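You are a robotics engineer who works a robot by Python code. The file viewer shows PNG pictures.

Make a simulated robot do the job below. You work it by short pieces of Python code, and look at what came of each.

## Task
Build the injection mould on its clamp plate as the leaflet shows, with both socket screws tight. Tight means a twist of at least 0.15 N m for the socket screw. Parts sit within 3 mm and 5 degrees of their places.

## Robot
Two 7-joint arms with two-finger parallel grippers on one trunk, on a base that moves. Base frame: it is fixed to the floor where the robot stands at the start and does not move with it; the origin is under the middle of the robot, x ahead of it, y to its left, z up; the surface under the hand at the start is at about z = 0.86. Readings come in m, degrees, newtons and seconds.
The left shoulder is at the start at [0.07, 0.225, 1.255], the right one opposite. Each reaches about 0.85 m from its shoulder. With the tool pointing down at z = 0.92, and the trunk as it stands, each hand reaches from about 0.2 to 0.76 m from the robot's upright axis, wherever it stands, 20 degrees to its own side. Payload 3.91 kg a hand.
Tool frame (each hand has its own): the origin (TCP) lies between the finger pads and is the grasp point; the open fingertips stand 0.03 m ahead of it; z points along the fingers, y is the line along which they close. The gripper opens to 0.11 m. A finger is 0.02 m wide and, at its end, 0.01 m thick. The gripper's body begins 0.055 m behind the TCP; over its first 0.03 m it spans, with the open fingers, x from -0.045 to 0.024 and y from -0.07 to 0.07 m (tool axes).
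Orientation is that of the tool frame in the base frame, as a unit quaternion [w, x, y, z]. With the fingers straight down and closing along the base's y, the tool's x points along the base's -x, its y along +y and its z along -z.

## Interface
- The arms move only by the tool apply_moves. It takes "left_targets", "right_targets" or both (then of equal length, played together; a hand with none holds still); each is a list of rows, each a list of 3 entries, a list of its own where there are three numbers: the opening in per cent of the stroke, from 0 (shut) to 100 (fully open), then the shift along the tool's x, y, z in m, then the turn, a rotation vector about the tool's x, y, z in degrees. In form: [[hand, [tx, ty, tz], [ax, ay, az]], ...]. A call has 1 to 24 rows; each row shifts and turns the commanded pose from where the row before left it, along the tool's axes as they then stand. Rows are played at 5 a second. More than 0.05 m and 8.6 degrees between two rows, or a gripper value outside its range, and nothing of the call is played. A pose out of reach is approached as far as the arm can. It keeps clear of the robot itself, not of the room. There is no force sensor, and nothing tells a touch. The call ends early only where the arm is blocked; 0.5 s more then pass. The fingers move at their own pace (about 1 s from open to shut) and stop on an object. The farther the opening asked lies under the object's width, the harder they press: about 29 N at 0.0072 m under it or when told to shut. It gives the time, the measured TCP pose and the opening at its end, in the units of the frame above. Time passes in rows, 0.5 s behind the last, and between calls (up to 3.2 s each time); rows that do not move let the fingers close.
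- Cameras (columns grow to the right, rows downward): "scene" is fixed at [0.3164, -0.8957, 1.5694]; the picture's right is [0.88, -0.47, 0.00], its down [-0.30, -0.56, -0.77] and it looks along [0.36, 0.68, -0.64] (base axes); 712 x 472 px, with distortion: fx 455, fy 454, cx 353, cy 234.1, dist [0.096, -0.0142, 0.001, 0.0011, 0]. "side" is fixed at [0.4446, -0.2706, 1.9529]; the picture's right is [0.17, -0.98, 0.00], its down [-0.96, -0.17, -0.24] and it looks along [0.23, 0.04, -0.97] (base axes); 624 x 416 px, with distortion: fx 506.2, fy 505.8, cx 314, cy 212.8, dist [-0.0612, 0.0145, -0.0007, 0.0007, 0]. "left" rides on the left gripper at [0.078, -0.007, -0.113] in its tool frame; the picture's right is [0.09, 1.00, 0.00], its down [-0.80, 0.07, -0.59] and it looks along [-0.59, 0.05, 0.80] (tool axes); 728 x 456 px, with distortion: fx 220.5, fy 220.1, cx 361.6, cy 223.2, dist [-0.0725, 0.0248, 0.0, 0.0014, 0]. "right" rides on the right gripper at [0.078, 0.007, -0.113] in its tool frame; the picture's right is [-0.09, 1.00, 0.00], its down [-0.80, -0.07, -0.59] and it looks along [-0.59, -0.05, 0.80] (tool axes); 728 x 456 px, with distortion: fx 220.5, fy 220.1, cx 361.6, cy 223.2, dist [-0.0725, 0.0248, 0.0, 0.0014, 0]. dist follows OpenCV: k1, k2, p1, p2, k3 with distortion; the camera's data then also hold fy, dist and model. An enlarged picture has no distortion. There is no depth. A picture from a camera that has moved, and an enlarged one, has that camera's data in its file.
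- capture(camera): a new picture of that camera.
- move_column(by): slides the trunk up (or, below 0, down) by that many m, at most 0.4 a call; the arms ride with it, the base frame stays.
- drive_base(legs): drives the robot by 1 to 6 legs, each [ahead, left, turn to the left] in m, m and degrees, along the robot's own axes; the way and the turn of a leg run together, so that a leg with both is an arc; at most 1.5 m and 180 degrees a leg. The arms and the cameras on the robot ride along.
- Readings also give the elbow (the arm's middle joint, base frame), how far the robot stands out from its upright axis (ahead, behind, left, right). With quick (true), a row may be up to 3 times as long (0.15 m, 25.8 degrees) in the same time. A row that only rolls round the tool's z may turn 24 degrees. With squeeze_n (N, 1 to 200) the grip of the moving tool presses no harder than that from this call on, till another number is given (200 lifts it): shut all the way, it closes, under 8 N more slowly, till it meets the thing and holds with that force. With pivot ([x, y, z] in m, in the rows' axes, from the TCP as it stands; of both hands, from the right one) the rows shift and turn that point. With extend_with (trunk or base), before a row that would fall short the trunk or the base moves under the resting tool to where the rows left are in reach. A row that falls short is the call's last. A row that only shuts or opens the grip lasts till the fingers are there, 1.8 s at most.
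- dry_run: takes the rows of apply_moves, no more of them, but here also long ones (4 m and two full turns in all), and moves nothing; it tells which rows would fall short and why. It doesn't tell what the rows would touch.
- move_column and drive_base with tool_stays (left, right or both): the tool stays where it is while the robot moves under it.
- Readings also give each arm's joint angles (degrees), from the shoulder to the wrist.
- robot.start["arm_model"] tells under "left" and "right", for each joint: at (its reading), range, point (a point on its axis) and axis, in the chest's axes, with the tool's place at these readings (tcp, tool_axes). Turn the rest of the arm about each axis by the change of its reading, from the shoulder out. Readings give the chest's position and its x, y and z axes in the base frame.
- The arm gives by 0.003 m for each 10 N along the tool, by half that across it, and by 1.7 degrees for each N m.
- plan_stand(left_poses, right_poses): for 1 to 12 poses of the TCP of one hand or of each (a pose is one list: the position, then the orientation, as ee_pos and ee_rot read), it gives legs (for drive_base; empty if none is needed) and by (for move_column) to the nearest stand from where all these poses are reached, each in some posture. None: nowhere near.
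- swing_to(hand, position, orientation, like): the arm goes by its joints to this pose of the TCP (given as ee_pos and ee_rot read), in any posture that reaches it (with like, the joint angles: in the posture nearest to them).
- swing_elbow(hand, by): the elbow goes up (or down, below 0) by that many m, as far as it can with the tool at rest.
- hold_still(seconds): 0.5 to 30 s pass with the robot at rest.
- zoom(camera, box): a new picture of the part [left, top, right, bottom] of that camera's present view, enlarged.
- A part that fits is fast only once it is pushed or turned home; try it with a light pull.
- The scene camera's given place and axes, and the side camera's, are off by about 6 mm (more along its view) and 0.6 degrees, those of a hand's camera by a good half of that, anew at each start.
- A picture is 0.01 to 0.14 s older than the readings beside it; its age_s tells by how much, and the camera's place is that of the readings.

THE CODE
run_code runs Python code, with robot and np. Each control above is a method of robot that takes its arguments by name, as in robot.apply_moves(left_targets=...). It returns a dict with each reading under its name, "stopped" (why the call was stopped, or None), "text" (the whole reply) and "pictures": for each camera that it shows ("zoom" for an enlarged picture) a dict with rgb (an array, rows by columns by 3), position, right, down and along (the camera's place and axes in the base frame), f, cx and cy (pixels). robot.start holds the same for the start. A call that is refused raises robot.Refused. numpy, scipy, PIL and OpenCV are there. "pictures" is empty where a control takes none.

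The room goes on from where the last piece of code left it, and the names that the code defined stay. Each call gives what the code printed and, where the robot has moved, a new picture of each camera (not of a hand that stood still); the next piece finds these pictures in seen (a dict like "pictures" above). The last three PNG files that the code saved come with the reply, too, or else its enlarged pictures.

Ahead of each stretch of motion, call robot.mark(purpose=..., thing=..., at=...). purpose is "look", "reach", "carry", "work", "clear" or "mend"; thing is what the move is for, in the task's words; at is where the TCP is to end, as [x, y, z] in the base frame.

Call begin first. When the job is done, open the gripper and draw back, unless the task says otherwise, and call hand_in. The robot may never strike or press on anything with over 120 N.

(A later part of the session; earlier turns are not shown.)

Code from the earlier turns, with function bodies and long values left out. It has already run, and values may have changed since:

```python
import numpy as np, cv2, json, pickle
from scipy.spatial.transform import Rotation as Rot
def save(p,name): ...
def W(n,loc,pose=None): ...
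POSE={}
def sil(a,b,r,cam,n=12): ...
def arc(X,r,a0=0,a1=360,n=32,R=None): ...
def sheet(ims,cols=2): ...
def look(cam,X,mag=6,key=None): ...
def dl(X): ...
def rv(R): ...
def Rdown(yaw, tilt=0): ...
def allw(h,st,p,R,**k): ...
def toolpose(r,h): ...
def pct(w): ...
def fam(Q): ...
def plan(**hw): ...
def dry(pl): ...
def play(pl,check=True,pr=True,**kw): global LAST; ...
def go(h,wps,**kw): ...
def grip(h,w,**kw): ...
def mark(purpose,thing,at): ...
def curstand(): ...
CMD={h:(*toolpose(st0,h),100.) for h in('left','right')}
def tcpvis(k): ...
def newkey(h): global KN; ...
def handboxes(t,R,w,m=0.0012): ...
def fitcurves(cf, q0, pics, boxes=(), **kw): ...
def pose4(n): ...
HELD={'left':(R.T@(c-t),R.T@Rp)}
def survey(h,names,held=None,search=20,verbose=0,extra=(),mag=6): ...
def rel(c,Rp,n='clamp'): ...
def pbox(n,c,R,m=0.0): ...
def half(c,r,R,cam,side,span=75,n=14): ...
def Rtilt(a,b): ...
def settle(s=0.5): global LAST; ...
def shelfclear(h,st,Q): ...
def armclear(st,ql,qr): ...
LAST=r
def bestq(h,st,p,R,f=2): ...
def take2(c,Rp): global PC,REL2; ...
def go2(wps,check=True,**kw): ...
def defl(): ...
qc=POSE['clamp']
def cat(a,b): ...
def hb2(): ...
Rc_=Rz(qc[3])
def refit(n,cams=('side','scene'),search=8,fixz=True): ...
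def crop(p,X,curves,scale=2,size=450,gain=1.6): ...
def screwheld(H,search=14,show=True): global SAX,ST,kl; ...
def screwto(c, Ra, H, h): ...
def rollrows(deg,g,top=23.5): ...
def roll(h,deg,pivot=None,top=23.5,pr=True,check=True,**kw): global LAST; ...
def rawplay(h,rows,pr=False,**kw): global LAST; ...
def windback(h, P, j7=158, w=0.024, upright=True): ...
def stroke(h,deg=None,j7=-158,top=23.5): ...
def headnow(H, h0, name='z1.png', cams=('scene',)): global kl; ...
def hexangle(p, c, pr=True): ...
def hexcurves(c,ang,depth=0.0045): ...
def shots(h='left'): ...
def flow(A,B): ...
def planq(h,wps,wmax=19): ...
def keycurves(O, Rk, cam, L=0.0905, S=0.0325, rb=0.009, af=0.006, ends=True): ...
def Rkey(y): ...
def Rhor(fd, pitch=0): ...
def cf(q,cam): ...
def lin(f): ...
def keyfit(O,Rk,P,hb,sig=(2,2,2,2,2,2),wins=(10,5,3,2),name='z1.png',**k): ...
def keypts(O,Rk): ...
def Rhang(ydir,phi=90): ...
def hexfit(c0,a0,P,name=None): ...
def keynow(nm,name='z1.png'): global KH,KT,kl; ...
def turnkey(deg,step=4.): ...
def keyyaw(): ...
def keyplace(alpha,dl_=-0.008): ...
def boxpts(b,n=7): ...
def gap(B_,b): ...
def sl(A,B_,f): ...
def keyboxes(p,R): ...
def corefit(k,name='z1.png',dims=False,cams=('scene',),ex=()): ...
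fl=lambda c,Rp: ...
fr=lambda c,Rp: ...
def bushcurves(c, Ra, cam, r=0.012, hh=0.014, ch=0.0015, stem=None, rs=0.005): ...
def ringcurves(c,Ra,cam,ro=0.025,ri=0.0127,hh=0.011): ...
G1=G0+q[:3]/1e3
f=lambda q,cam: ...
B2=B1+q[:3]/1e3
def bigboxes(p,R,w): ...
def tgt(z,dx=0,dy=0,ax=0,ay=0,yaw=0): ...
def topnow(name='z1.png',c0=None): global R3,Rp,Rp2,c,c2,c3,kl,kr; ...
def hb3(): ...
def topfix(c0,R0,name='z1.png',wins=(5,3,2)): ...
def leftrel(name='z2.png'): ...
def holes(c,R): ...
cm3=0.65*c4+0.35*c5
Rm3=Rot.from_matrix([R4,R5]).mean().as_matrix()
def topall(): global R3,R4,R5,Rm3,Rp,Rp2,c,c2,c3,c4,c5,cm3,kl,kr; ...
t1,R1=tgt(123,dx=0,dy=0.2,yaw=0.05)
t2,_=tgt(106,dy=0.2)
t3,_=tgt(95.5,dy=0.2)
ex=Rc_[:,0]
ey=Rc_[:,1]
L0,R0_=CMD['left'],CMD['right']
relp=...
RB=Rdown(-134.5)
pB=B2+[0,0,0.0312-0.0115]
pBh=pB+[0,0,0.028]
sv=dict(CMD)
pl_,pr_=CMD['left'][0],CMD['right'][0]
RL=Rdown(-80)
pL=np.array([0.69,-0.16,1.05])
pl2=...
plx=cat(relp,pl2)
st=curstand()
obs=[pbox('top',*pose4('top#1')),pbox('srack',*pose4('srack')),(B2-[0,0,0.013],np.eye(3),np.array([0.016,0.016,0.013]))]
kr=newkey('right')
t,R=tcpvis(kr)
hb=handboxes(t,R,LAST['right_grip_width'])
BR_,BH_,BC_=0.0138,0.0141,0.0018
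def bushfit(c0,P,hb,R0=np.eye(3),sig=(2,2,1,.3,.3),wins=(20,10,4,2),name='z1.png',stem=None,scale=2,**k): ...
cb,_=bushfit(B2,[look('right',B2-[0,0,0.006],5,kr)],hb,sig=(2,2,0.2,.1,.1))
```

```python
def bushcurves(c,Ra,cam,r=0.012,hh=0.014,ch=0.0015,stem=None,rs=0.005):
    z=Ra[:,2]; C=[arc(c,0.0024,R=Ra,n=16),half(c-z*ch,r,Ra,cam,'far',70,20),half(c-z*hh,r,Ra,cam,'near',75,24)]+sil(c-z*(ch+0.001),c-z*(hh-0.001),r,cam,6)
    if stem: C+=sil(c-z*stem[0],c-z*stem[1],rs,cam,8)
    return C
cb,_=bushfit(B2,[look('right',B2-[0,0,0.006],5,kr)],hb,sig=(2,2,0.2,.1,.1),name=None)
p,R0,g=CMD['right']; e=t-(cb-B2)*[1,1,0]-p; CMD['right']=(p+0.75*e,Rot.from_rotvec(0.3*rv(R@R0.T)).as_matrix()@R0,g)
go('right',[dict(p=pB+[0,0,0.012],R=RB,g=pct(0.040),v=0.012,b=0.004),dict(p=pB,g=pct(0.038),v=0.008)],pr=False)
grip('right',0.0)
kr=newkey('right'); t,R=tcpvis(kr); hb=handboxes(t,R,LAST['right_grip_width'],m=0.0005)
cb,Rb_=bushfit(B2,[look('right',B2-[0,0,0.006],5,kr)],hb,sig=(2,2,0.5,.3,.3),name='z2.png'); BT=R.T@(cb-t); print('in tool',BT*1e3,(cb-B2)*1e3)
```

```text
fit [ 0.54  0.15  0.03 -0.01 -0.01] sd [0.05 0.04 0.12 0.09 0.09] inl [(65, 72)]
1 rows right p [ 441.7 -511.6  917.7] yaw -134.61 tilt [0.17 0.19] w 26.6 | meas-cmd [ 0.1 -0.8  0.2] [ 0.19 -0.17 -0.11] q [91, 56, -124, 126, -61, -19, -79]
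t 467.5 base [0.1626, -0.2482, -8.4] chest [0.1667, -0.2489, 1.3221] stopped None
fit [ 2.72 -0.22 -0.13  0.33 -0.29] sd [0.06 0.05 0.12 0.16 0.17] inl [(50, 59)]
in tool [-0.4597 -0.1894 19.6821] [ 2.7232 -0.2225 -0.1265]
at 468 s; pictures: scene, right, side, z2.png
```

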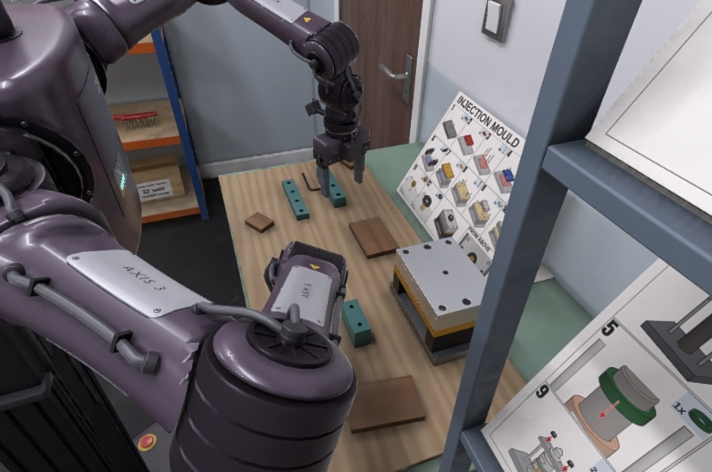

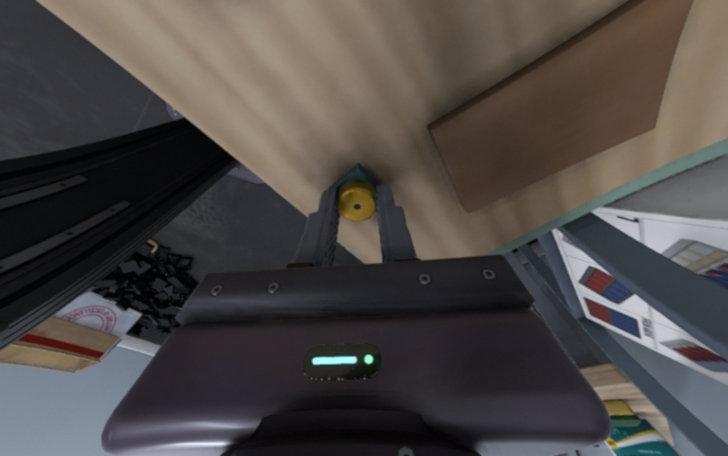

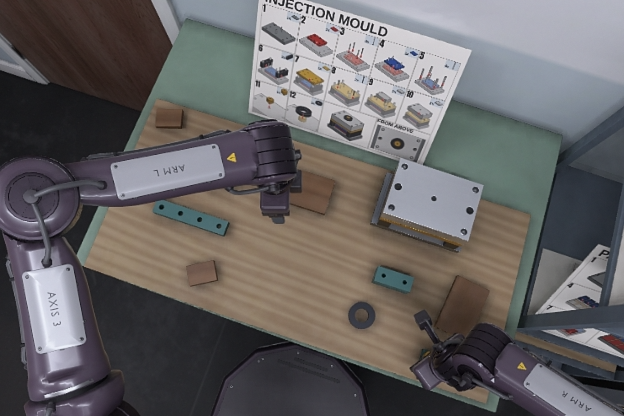

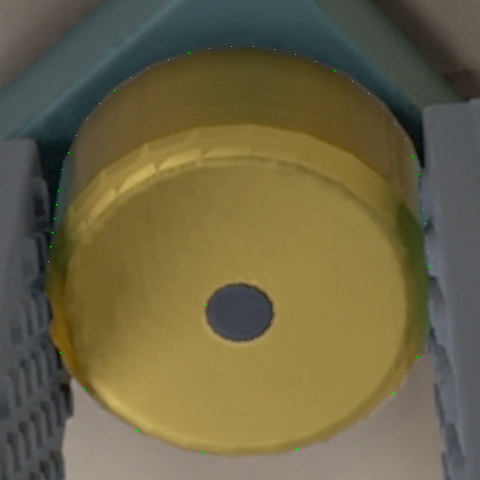

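```python
HC=POSE['top#1'][:3].copy(); p0=CMD['right'][0]
pS=HC+[0,0,0.0141]-RB@BT; pH=pS+[0,0,0.018]
wps=[dict(p=p0+[0,0,0.012],v=0.008),dict(p=p0+[0,0,0.04],b=0.022,v=0.025),dict(p=np.r_[(p0+(pH-p0)*0.62)[:2],pH[2]+0.012],b=0.06),dict(p=pH+[0,0,0.012],b=0.009),dict(p=pH,v=0.008)]
pl=plan(right=wps); st=curstand()
for p,R,g in pl['right']:
    B_=bigboxes(p,R,0.027)+[(p+R@[0,0,0.033],R,np.array([0.014,0.014,0.0135]))]; q,m=bestq('right',st,p,R); Q=allw('right',st,p,R); Q=Q[fam(Q)==2]
    print(np.round(p*1e3),[round(gap(B_,o)) for o in obs[:2]],round(m),round(1e3*shelfclear('right',st,Q).min()))
assert 'every row is in reach' in dry(pl)
mark('carry','sprue bush',pS); play(pl); settle()
def bushnow(name='z1.png',cams=('scene',),stem=(0.016,0.022)):
    global kr,cb,Rb_,BT
    kr=survey('right',['top#1'],search=20,extra=[(toolpose(LAST,'right')[0]-[0,0,0.033],np.eye(3),np.array([0.015,0.015,0.014]))]); t,R=tcpvis(kr); hb=handboxes(t,R,LAST['right_grip_width'],m=0.0005); c0=t+R@BT
    P=[look('right',c0-[0,0,0.006],5,kr)]; R0=R@np.diag([-1.,1,-1])
    cb,Rb_=bushfit(c0,P,hb,R0=R0,sig=(1,1,0.5,.5,.5),name=None,wins=(10,4,2)); BT=R.T@(cb-t)
    print('in tool',np.round(BT*1e3,2),'top off',np.round((cb-HC)*1e3,2),'lean',np.round(np.degrees(Rb_[:2,2]),2),'vis-cmd',np.round((t-CMD['right'][0])*1e3,2))
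    P+=[look(cm,c0-[0,0,0.015],6) for cm in cams]
    save(sheet([crop(p,cb-[0,0,0.015],bushcurves(cb,Rb_,p['position'],BR_,BH_,BC_,stem)+[arc(HC,0.00535)],2 if i==0 else 4,680) for i,p in enumerate(P)],cols=2),name)
bushnow()
```

```text
[ 442. -511.  925.] [161, 116] 17 98
[ 442. -511.  935.] [164, 121] 16 101
[ 447. -510.  956.] [163, 116] 14 104
[ 475. -505.  975.] [139, 92] 16 98
[ 513. -499.  995.] [110, 67] 20 85
[ 552. -492. 1016.] [94, 60] 20 70
[ 592. -485. 1036.] [65, 75] 20 61
[ 633. -478. 1051.] [31, 93] 20 53
[ 676. -471. 1057.] [17, 113] 20 53
[ 716. -464. 1058.] [17, 138] 19 65
[ 740. -460. 1058.] [17, 155] 18 82
[ 747. -459. 1053.] [12, 158] 18 89
[ 748. -459. 1046.] [5, 154] 18 90
13 rows right p [ 747.9 -458.6 1045.9] yaw -134.61 tilt [0.17 0.19] w 26.6 | meas-cmd [ 0.4 -0.1  0.1] [ 0.19 -0.17 -0.11] q [102, 12, -118, 60, -73, 23, -96]
t 471.1 base [0.1626, -0.2482, -8.4] chest [0.1682, -0.2481, 1.3236] stopped None
resect r176 4 [ 0.43 -1.48 -0.15] [-0.09  0.   -0.15] rms 0.38
fit [0.21 0.13 0.41 0.61 0.43] sd [0.06 0.05 0.12 0.18 0.16] inl [(49, 56)]
in tool [-0.21 -0.13 19.28] top off [ 0.81 -0.38 33.67] lean [0.39 0.36] vis-cmd [ 0.53 -0.54  1.17]
at 472 s; pictures: scene, right, side, z1.png
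```

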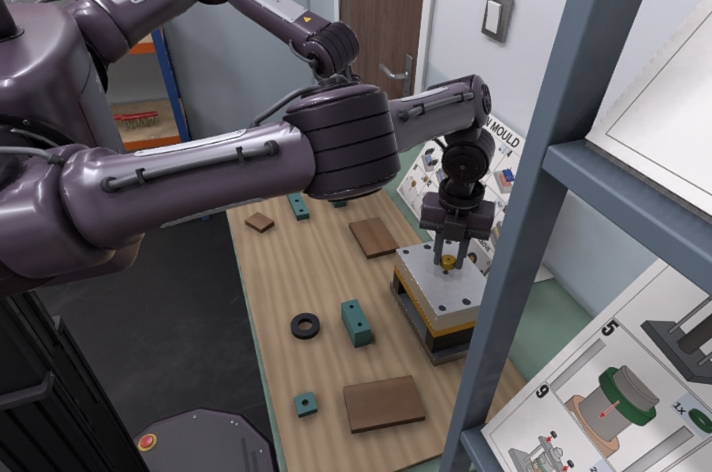

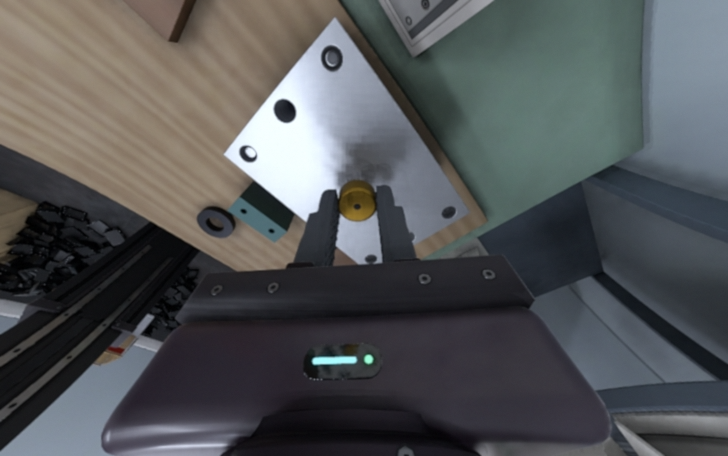

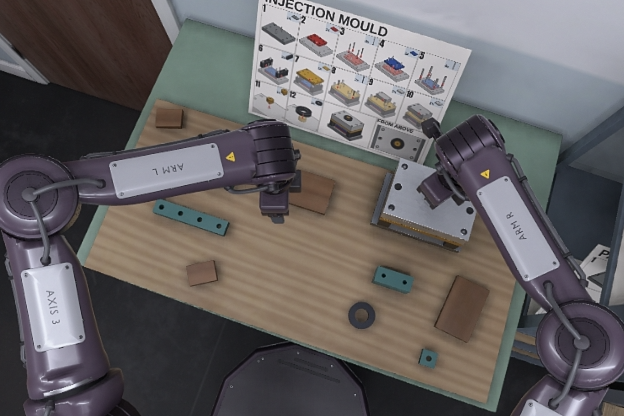

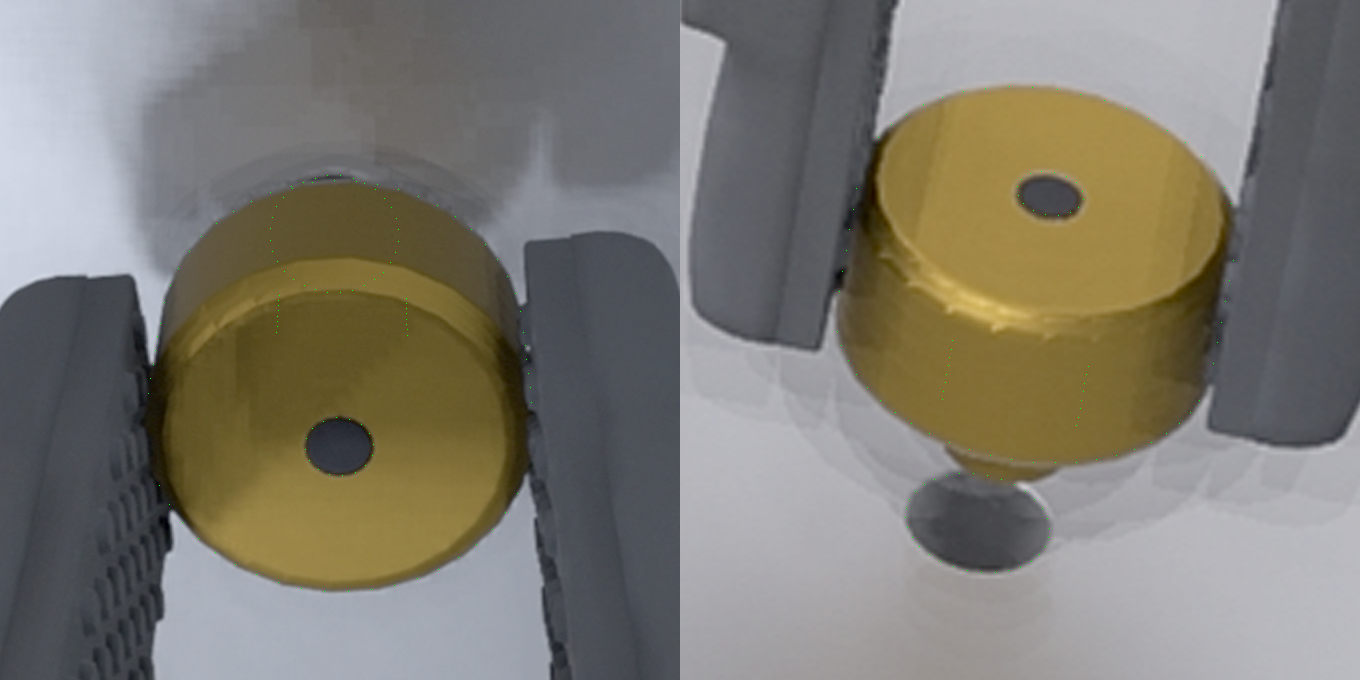

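```python
t,R=tcpvis(kr); hb=handboxes(t,R,LAST['right_grip_width'],m=0.0005)
cj,Rj=bushfit(cb,[look('right',cb-[0,0,0.006],5,kr),look('scene',cb-[0,0,0.012],6)],hb,R0=Rb_,sig=(1,1,1,.3,.3),name=None,wins=(4,2)); tip=cj-Rj[:,2]*0.026; print((cj-HC)*1e3,(tip-HC)*1e3)
p,R0,g=CMD['right']; d=np.r_[-(tip-HC)[:2]*0.85,0]; h_=cj[2]-HC[2]
go('right',[dict(p=p+d-[0,0,h_-0.029],v=0.003),dict(p=p+d-[0,0,h_-0.0205],v=0.002)])
bushnow()
```

```text
fit [-0.12 -0.11 -0.2  -0.08 -0.19] sd [0.02 0.02 0.02 0.16 0.16] inl [(52, 56), (46, 56)]
[ 0.6955 -0.4873 33.4738] [ 0.5543 -0.5639  7.4742]
6 rows right p [ 747.4 -459.2 1032.5] yaw -134.57 tilt [0.12 0.3 ] w 26.6 | meas-cmd [ 0.4 -1.1 -0.3] [ 0.3  -0.12 -0.07] q [101, 12, -119, 60, -72, 22, -96]
t 473.1 base [0.1626, -0.2481, -8.4] chest [0.1684, -0.2477, 1.3236] stopped None
resect r177 3 [ 0.33 -0.4   0.43] [-0.05  0.1  -0.21] rms 0.32
fit [0.41 0.34 0.81 0.22 0.18] sd [0.05 0.04 0.1  0.16 0.15] inl [(56, 56)]
in tool [ 0.32 -0.08 18.47] top off [ 0.9   0.12 20.47] lean [0.24 0.06] vis-cmd [ 0.76 -0.88  0.13]
at 473 s; pictures: scene, right, side, z1.png
```

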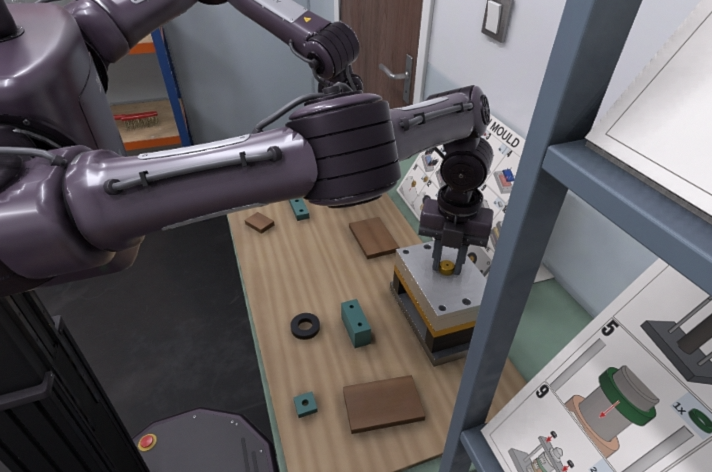

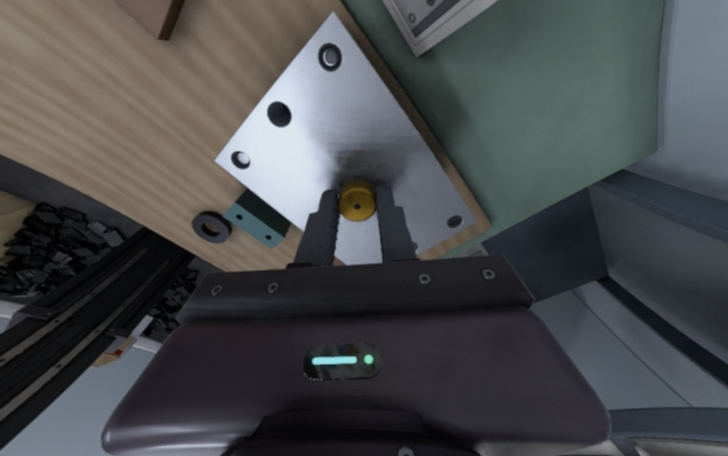

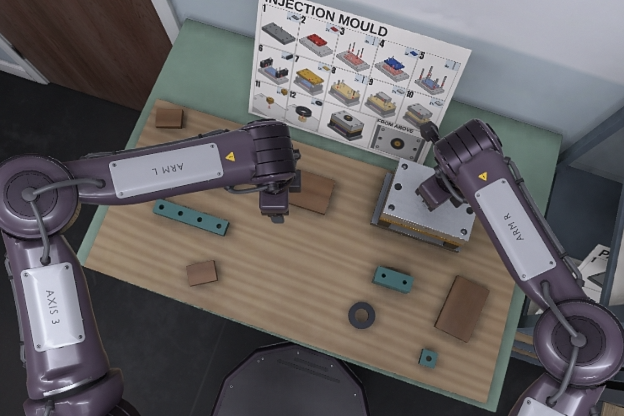

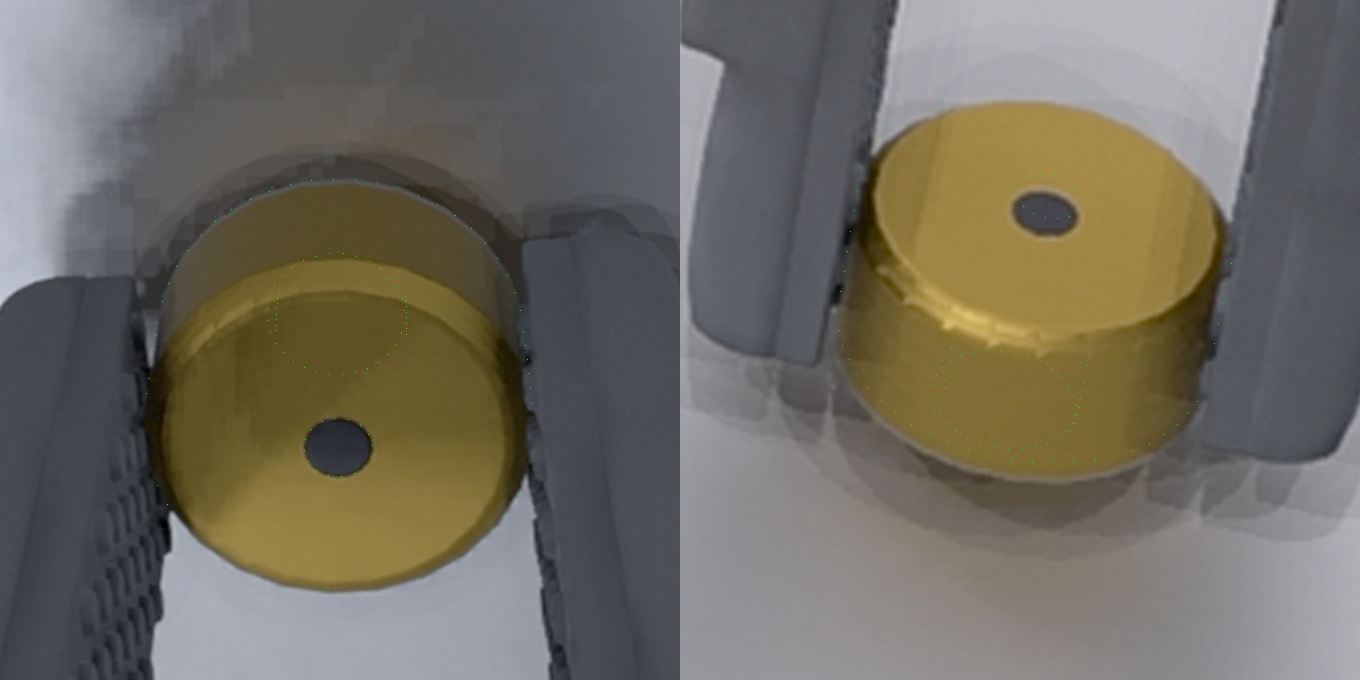

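```python
def bushjoint(name=None):
    global cj,Rj,BT
    t,R=tcpvis(kr); hb=handboxes(t,R,LAST['right_grip_width'],m=0.0005); c0=t+R@BT
    cj,Rj=bushfit(c0,[look('right',c0-[0,0,0.006],5,kr),look('scene',c0-[0,0,0.008],6)],hb,sig=(1,1,1,.4,.4),name=name,wins=(8,4,2),scale=2); BT=R.T@(cj-t)
    print('joint top off',np.round((cj-HC)*1e3,2),'lean',np.round(np.degrees(Rj[:2,2]),2),'in tool',np.round(BT*1e3,2))
bushjoint()
p,R0,g=CMD['right']; h_=cj[2]-HC[2]; d=np.r_[-(cj-HC)[:2]*0.5,0]
go('right',[dict(p=p+d-[0,0,h_-0.0115],v=0.003)])
kr=survey('right',['top#1'],search=14,extra=[(HC+[0,0,0.007],np.eye(3),np.array([0.015,0.015,0.008]))]); bushjoint('z1.png'); print((tcpvis(kr)[0]-CMD['right'][0])*1e3)
```

```text
fit [-0.54 -0.45 -1.14 -0.51 -0.66] sd [0.02 0.02 0.03 0.18 0.16] inl [(38, 56), (50, 56)]
joint top off [ 0.36 -0.33 19.32] lean [-0.51 -0.66] in tool [-0.38 -0.15 19.61]
3 rows right p [ 746.8 -457.9 1028. ] yaw -134.61 tilt [0.27 0.24] w 26.6 | meas-cmd [-0.1 -0.   3. ] [ 0.24 -0.27 -0.11] q [100, 12, -119, 59, -71, 22, -96]
t 473.9 base [0.1626, -0.2482, -8.4] chest [0.1664, -0.2481, 1.3219] stopped None
resect r178 3 [ 0.09 -0.61 -0.97] [ 0.04  0.06 -0.21] rms 0.2
fit [-0.03 -0.    0.13  0.12 -0.1 ] sd [0.03 0.02 0.02 0.18 0.17] inl [(45, 56), (54, 56)]
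joint top off [ 0.27 -0.39 14.43] lean [ 0.12 -0.1 ] in tool [-0.41 -0.17 19.49]
[ 0.7987 -1.1184  2.9331]
at 474 s; pictures: scene, right, side, z1.png
```

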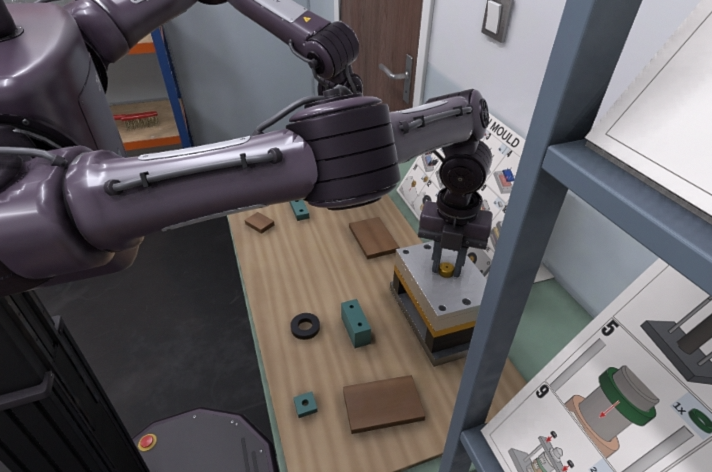

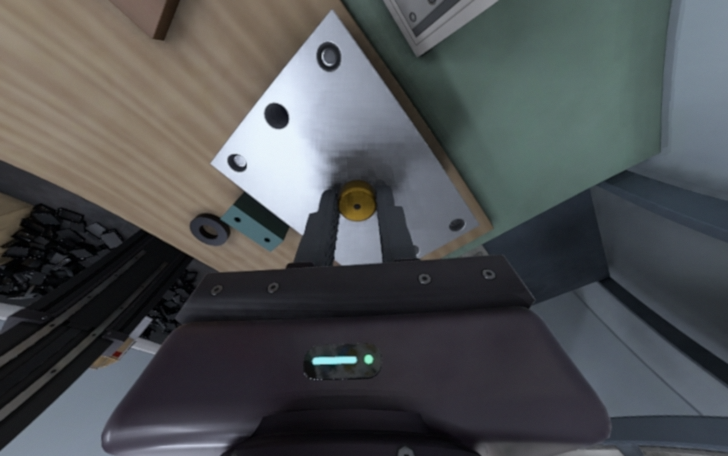

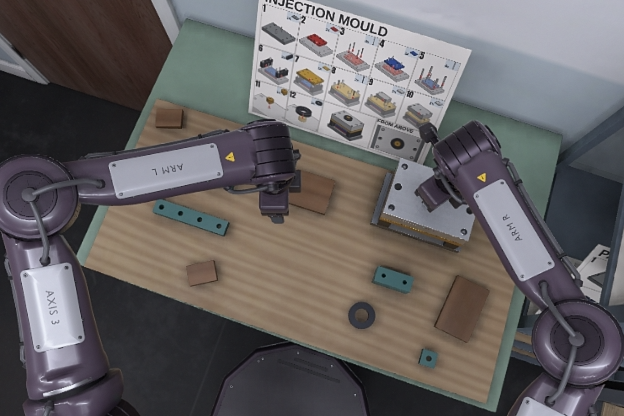

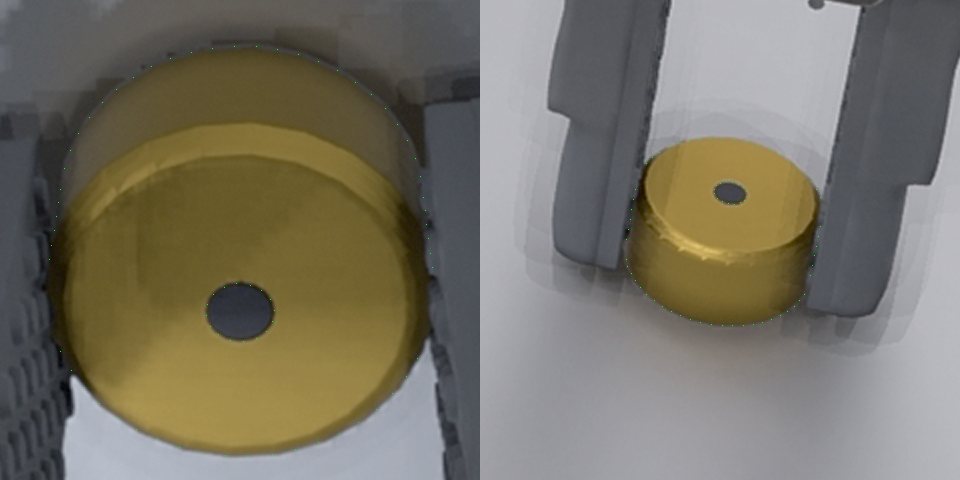

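```python
p,R0,g=CMD['right']; pG=G1+[0,0,0.0312-0.0098]; pGh=pG+[0,0,0.026]
CMD['right']=(p+np.array([0.0005,-0.0005,0]),R0,g); p=CMD['right'][0]
relp={'right':[(p+[0,0,0.002],R0,pct(0.045)),(p+[0,0,0.003],R0,pct(0.045))]}
sv=dict(CMD); CMD['right']=relp['right'][-1]
wps=[dict(p=p+[0,0,0.036],g=pct(0.055),b=0.014,v=0.02),dict(p=np.r_[(p+(pGh-p)*0.48)[:2],p[2]+0.03],g=pct(0.072),b=0.05),dict(p=pGh+[0,0,0.035],R=RB,b=0.03),dict(p=pGh,v=0.02)]
pl=plan(right=wps); CMD.update(sv)
obs=[pbox('top',*pose4('top#1')),pbox('srack',*pose4('srack')),(HC+[0,0,0.007],np.eye(3),np.array([0.014,0.014,0.007]))]
for p_,R,g in pl['right']+[(pG,RB,pct(0.072))]:
    B_=bigboxes(p_,R,g*0.0011); q,m=bestq('right',st,p_,R); Q=allw('right',st,p_,R); Q=Q[fam(Q)==2]
    print(np.round(p_*1e3),[round(gap(B_,o)) for o in obs],round(m),round(1e3*shelfclear('right',st,Q).min()),round(1e3*armclear(st,np.array(LAST['left_joint angles']),q)))
assert 'every row is in reach' in dry(cat(relp,pl))
mark('clear','sprue bush',p+[0,0,0.036]); play(relp,check=False); assert LAST['right_grip_width']>0.036
mark('reach','locating ring',pG); play(pl); settle()
kr=newkey('right'); t,R=tcpvis(kr); hb=handboxes(t,R,LAST['right_grip_width'])
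GO,GI,GH=0.02795,0.01436,0.0119
def ringfit(c0,P,hb,R0=np.eye(3),sig=(2,2,1,.3,.3),wins=(20,10,4,2),name='z1.png',scale=1,size=450):
    f=lambda q,cam:ringcurves(c0+q[:3]/1e3,Rtilt(q[3],q[4])@R0,cam,GO,GI,GH)
    q=fitcurves(f,np.zeros(5),P,hb,wins=wins,sig=sig,ming=2); c=c0+q[:3]/1e3
    if name: save(sheet([crop(p,c-[0,0,0.008],f(q,p['position']),2,800) for p in P],cols=2),name)
    return c,Rtilt(q[3],q[4])@R0
cg,_=ringfit(G1,[look('right',G1-[0,0,0.005],4,kr)],hb,sig=(2,2,0.5,.1,.1)); print('seen-known',(cg-G1)*1e3,'vis-cmd',(t-CMD['right'][0])*1e3,np.degrees(rv(R@CMD['right'][1].T)))
cB,RB_=bushfit(cj,[look('scene',cj-[0,0,0.006],6),look('side',cj-[0,0,0.006],6)],[],sig=(1,1,1,.5,.5),wins=(8,4,2),name='z2.png',scale=3); print('bush',(cB-HC)*1e3)
```

```text
[ 747. -458. 1042.] [18, 150, 6] 18 90 157
[ 741. -456. 1059.] [35, 155, 21] 18 86 152
[ 712. -445. 1059.] [35, 135, 21] 20 70 142
[ 671. -428. 1057.] [33, 115, 31] 21 58 133
[ 631. -412. 1048.] [31, 102, 64] 22 53 129
[ 593. -397. 1028.] [59, 83, 99] 23 52 130
[ 558. -383. 1004.] [91, 58, 123] 24 52 136
[ 526. -371.  981.] [110, 36, 149] 24 53 145
[ 510. -364.  962.] [121, 29, 164] 24 55 152
[ 505. -362.  943.] [125, 30, 169] 24 56 157
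[ 505. -362.  931.] [125, 28, 170] 24 57 160
[ 505. -362.  905.] [125, 25, 170] 24 61 166
2 rows right p [ 744.8 -459.3 1027.6] yaw -134.61 tilt [0.17 0.19] w 44.8 | meas-cmd [-2.6 -0.9 -0.4] [ 0.19 -0.17 -0.11] q [100, 12, -119, 60, -71, 22, -95]
t 474.8 base [0.1626, -0.2482, -8.5] chest [0.1666, -0.2486, 1.3218] stopped None
11 rows right p [ 503.2 -362.8  931.7] yaw -134.57 tilt [0.21 0.09] w 71.5 | meas-cmd [-1.6 -0.6  0.7] [ 0.09 -0.21 -0.07] q [92, 22, -118, 113, -64, -9, -55]
t 477.9 base [0.1626, -0.2482, -8.4] chest [0.1671, -0.2476, 1.3254] stopped None
fit [ 1.5   0.9  -0.26  0.11  0.01] sd [0.03 0.02 0.07 0.08 0.08] inl [(118, 122)]
seen-known [ 1.4984  0.9033 -0.2645] vis-cmd [ 1.2887 -0.0129  1.2264] [-0.018  -0.1175 -0.0527]
fit [-0.04  0.01 -0.01 -0.11 -0.73] sd [0.04 0.03 0.04 0.21 0.21] inl [(72, 72), (71, 72)]
bush [ 0.2319 -0.3786 14.4164]
at 478 s; pictures: scene, right, side, z1.png, z2.png
```

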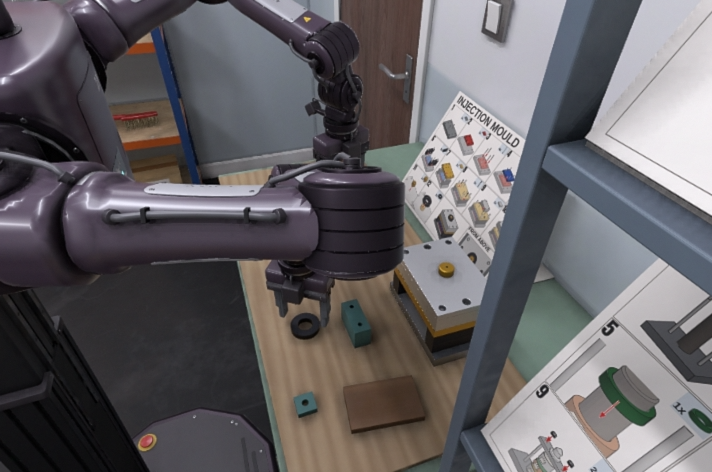

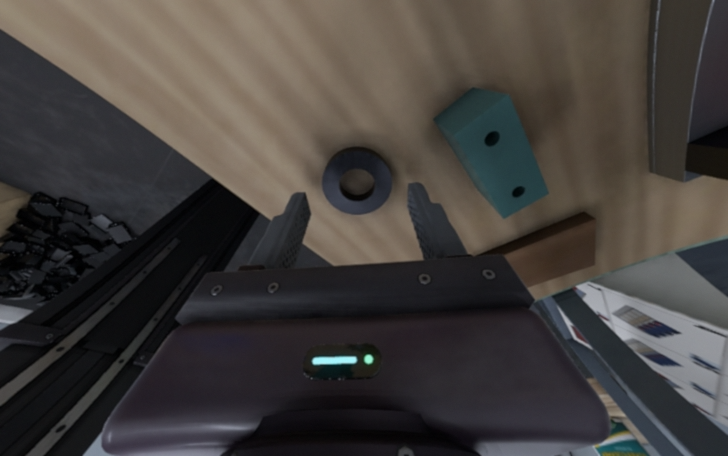

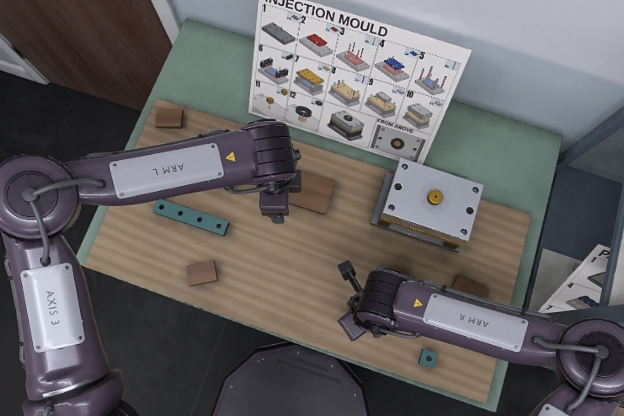

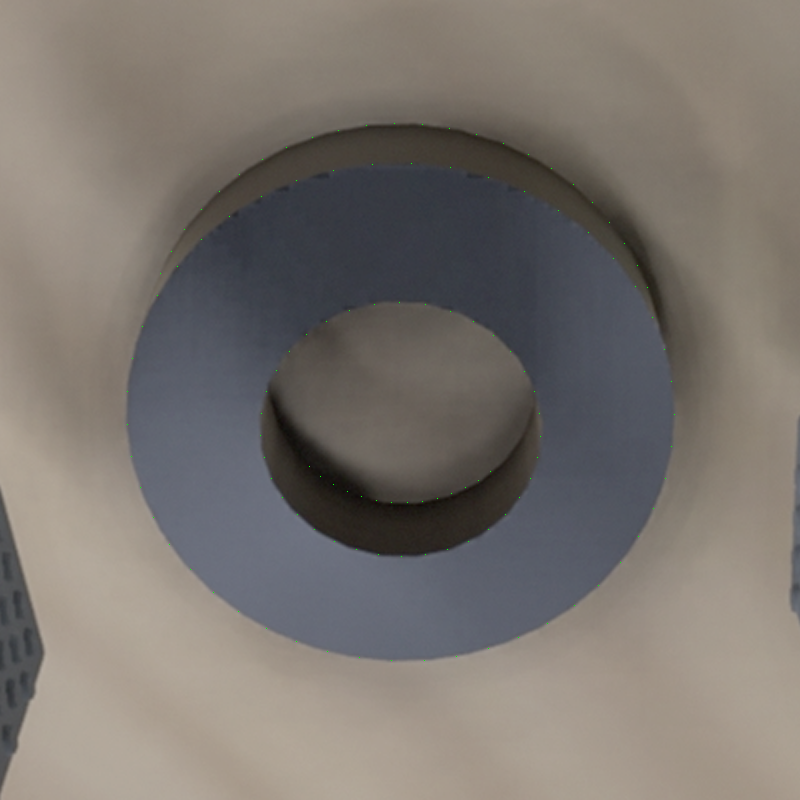

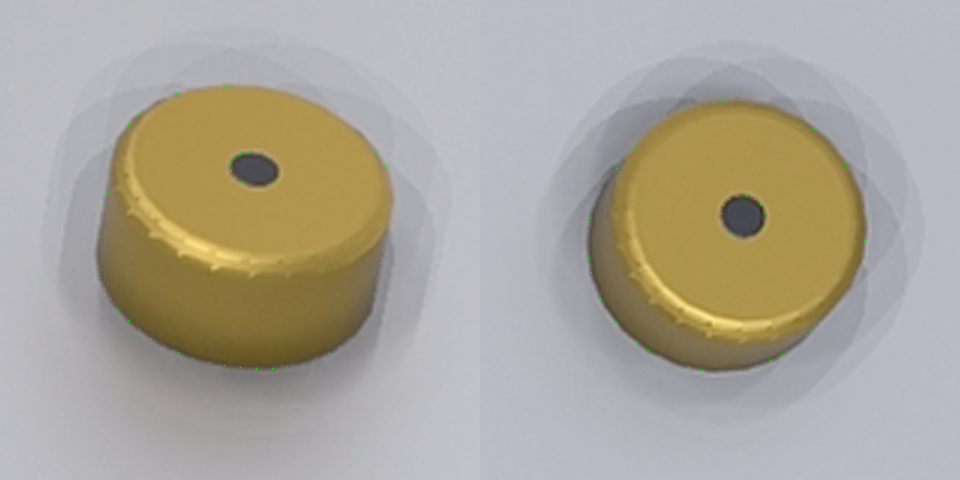

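```python
p,R0,g=CMD['right']; e=t-(cg-G1)-p; CMD['right']=(p+0.7*e,R0,g)
go('right',[dict(p=pG+[0,0,0.011],R=RB,g=pct(0.068),v=0.012,b=0.004),dict(p=pG,g=pct(0.066),v=0.008)],pr=False)
grip('right',0.0)
assert 0.052<LAST['right_grip_width']<0.058
kr=newkey('right'); t,R=tcpvis(kr); hb=handboxes(t,R,LAST['right_grip_width'],m=0.0005)
cg,Rg_=ringfit(t+R@[0,0,0.0214],[look('right',G1-[0,0,0.005],4,kr)],hb,sig=(2,2,1,.3,.3),name=None); GT=R.T@(cg-t); print('in tool',GT*1e3)
p0=CMD['right'][0]; pS=np.r_[cB[:2],HC[2]+GH]-RB@GT; pH=pS+[0,0,0.0144+0.006]
wps=[dict(p=p0+[0,0,0.008],v=0.01),dict(p=p0+[0,0,0.075],b=0.05),dict(p=np.r_[(p0+(pH-p0)*0.5)[:2],pH[2]+0.01],b=0.05),dict(p=pH+[0,0,0.01],b=0.008),dict(p=pH,v=0.008)]
pl=plan(right=wps)
gm=99
for p_,R,g in pl['right']:
    B_=bigboxes(p_,R,0.056)+[(p_+R@(GT+[0,0,0.006]),R,np.array([0.028,0.028,0.006]))]; q,m=bestq('right',st,p_,R); gs=[round(gap(B_,o)) for o in obs]; gm=min(gm,gs[0],gs[1])
    print(np.round(p_*1e3),gs,round(m))
assert gm>=12 and 'every row is in reach' in dry(pl)
mark('carry','locating ring',pS); play(pl); settle()
def ringnow(name='z1.png'):
    global kr,cg,Rg_,GT
    kr=survey('right',['top#1'],search=20,extra=[(toolpose(LAST,'right')[0]-[0,0,0.028],np.eye(3),np.array([0.03,0.03,0.012])),(HC+[0,0,0.007],np.eye(3),np.array([0.015,0.015,0.008]))]); t,R=tcpvis(kr); hb=handboxes(t,R,LAST['right_grip_width'],m=0.0005); c0=t+R@GT
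    cg,Rg_=ringfit(c0,[look('right',c0-[0,0,0.005],4,kr),look('scene',c0-[0,0,0.008],6)],hb,sig=(1,1,1,.5,.5),name=name,wins=(10,4,2)); GT=R.T@(cg-t)
    print('in tool',np.round(GT*1e3,2),'off bush',np.round((cg-cB)[:2]*1e3,2),'top over plate %.2f'%((cg-HC)[2]*1e3),'lean',np.round(np.degrees(Rg_[:2,2]),2),'vis-cmd',np.round((t-CMD['right'][0])*1e3,2))
ringnow()
```

```text
1 rows right p [ 506.5 -363.7  903.9] yaw -134.57 tilt [-0.26  0.02] w 55.3 | meas-cmd [ 1.7 -1.5 -1.1] [ 0.02  0.26 -0.07] q [89, 21, -120, 109, -62, -11, -58]
t 480.7 base [0.1626, -0.2482, -8.4] chest [0.1672, -0.2473, 1.3254] stopped None
fit [ 0.11  0.31  0.1   0.04 -0.24] sd [0.03 0.02 0.07 0.09 0.09] inl [(110, 116)]
in tool [ 0.2993 -0.1433 21.3043]
[ 505. -362.  914.] [125, 32, 170] 24
[ 505. -362.  932.] [125, 34, 170] 24
[ 511. -365.  965.] [121, 32, 164] 24
[ 535. -374.  998.] [109, 49, 144] 24
[ 568. -388. 1021.] [89, 71, 121] 24
[ 603. -402. 1042.] [54, 92, 99] 22
[ 640. -417. 1054.] [30, 105, 62] 22
[ 679. -432. 1058.] [30, 115, 25] 20
[ 716. -447. 1058.] [30, 133, 16] 20
[ 738. -456. 1058.] [30, 148, 16] 18
[ 746. -459. 1054.] [27, 151, 13] 18
[ 747. -459. 1048.] [20, 147, 6] 18
12 rows right p [ 746.3 -460.7 1046.5] yaw -134.57 tilt [-0.15  0.06] w 55.3 | meas-cmd [-0.9 -1.3 -1.1] [ 0.06  0.15 -0.07] q [103, 12, -121, 60, -72, 25, -95]
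t 484.2 base [0.1626, -0.2482, -8.4] chest [0.1666, -0.2487, 1.3216] stopped None
resect r181 4 [ 0.34 -0.64  0.41] [-0.01  0.07 -0.18] rms 0.35
fit [ 0.05  0.1   0.26 -0.12 -0.29] sd [0.01 0.01 0.02 0.07 0.07] inl [(103, 116), (110, 116)]
in tool [ 0.41 -0.18 21.05] off bush [ 1.35 -0.88] top over plate 31.98 lean [-0.12 -0.29] vis-cmd [ 1.35 -1.01 -0.58]
at 485 s; pictures: scene, right, side, z1.png
```

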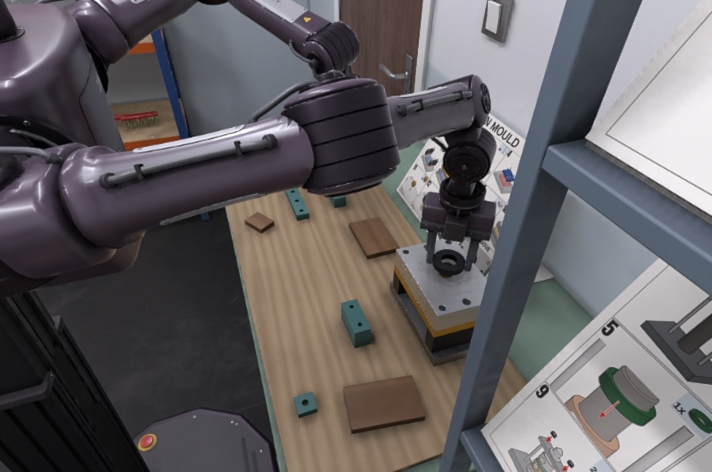

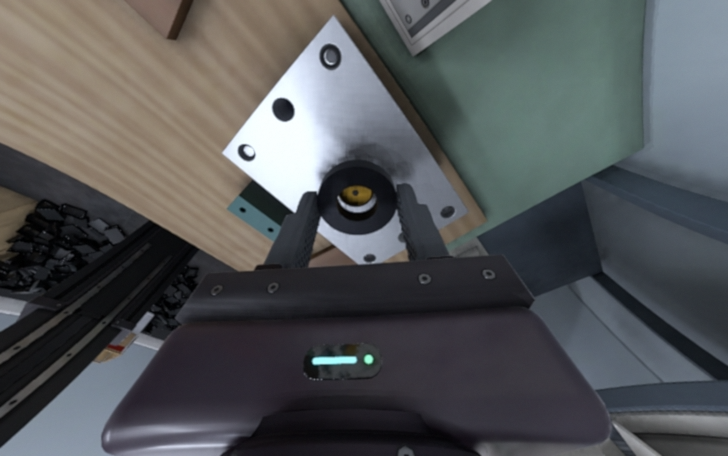

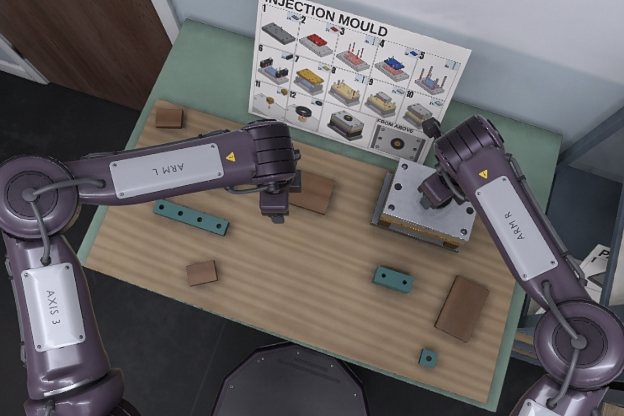

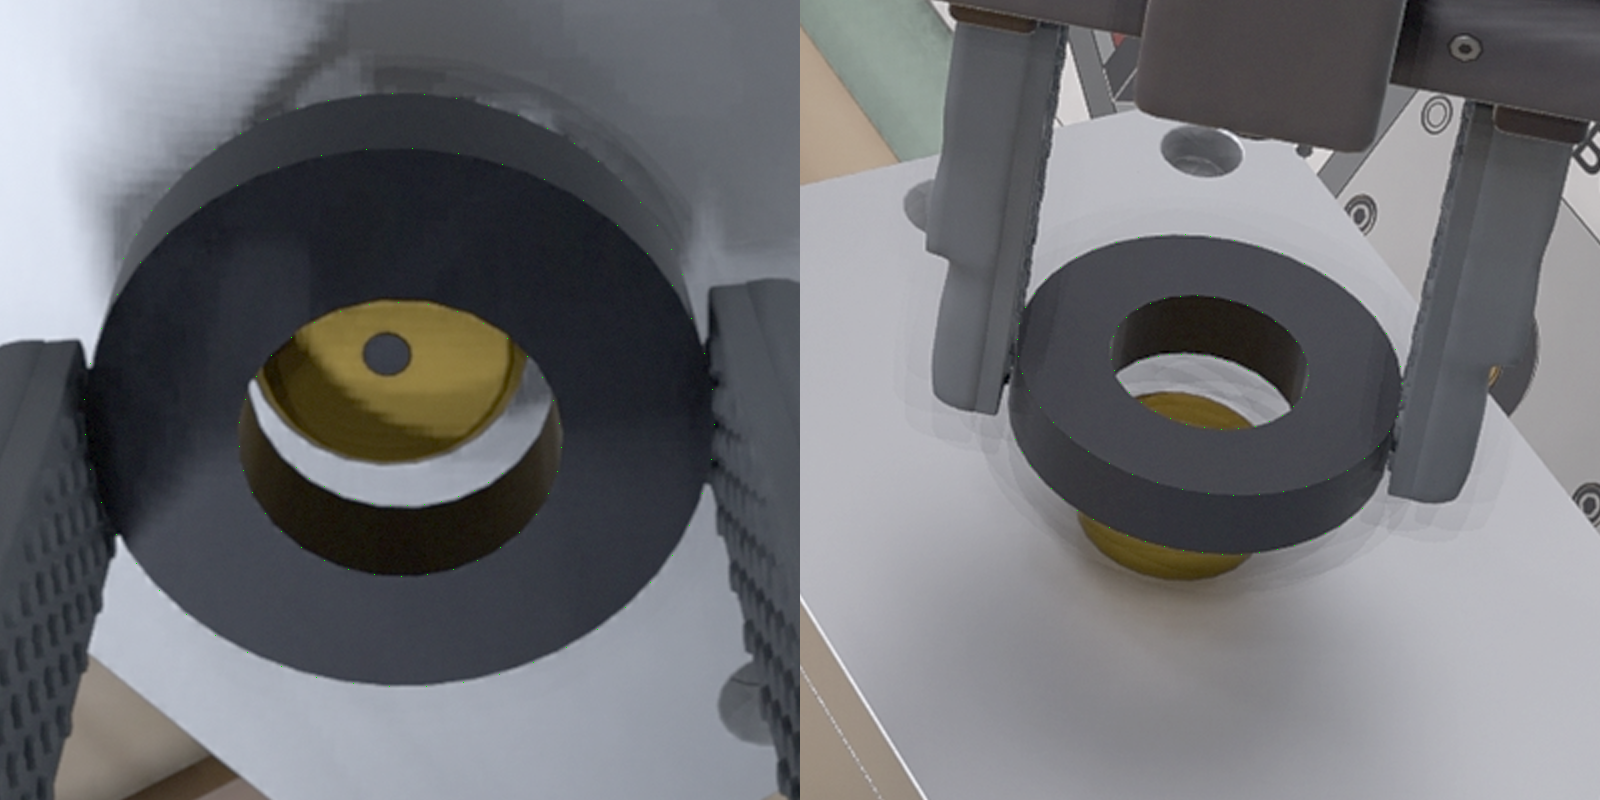

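```python
p,R0,g=CMD['right']; d=np.r_[-(cg-(cB+HC)/2)[:2]*0.9,0]; h_=cg[2]-HC[2]
go('right',[dict(p=p+d-[0,0,h_-0.029],v=0.002),dict(p=p+d-[0,0,h_-0.0215],v=0.002)])
ringnow()
```

```text
6 rows right p [ 746.1 -459.8 1035.7] yaw -134.57 tilt [-0.15  0.06] w 55.3 | meas-cmd [ 0.2 -1.3 -1.4] [ 0.06  0.15 -0.07] q [102, 12, -121, 61, -71, 24, -95]
t 486.9 base [0.1626, -0.2482, -8.4] chest [0.1667, -0.2485, 1.3216] stopped None
resect r182 3 [ 0.78 -0.82 -0.01] [-0.1  -0.   -0.18] rms 0.33
fit [ 0.01  0.03 -0.08 -0.11 -0.32] sd [0.01 0.01 0.02 0.07 0.07] inl [(101, 116), (108, 116)]
in tool [ 0.44 -0.2  21.13] off bush [-0.95 -0.12] top over plate 21.00 lean [-0.11 -0.32] vis-cmd [ 0.36 -1.25 -1.  ]
at 487 s; pictures: scene, right, side, z1.png
```

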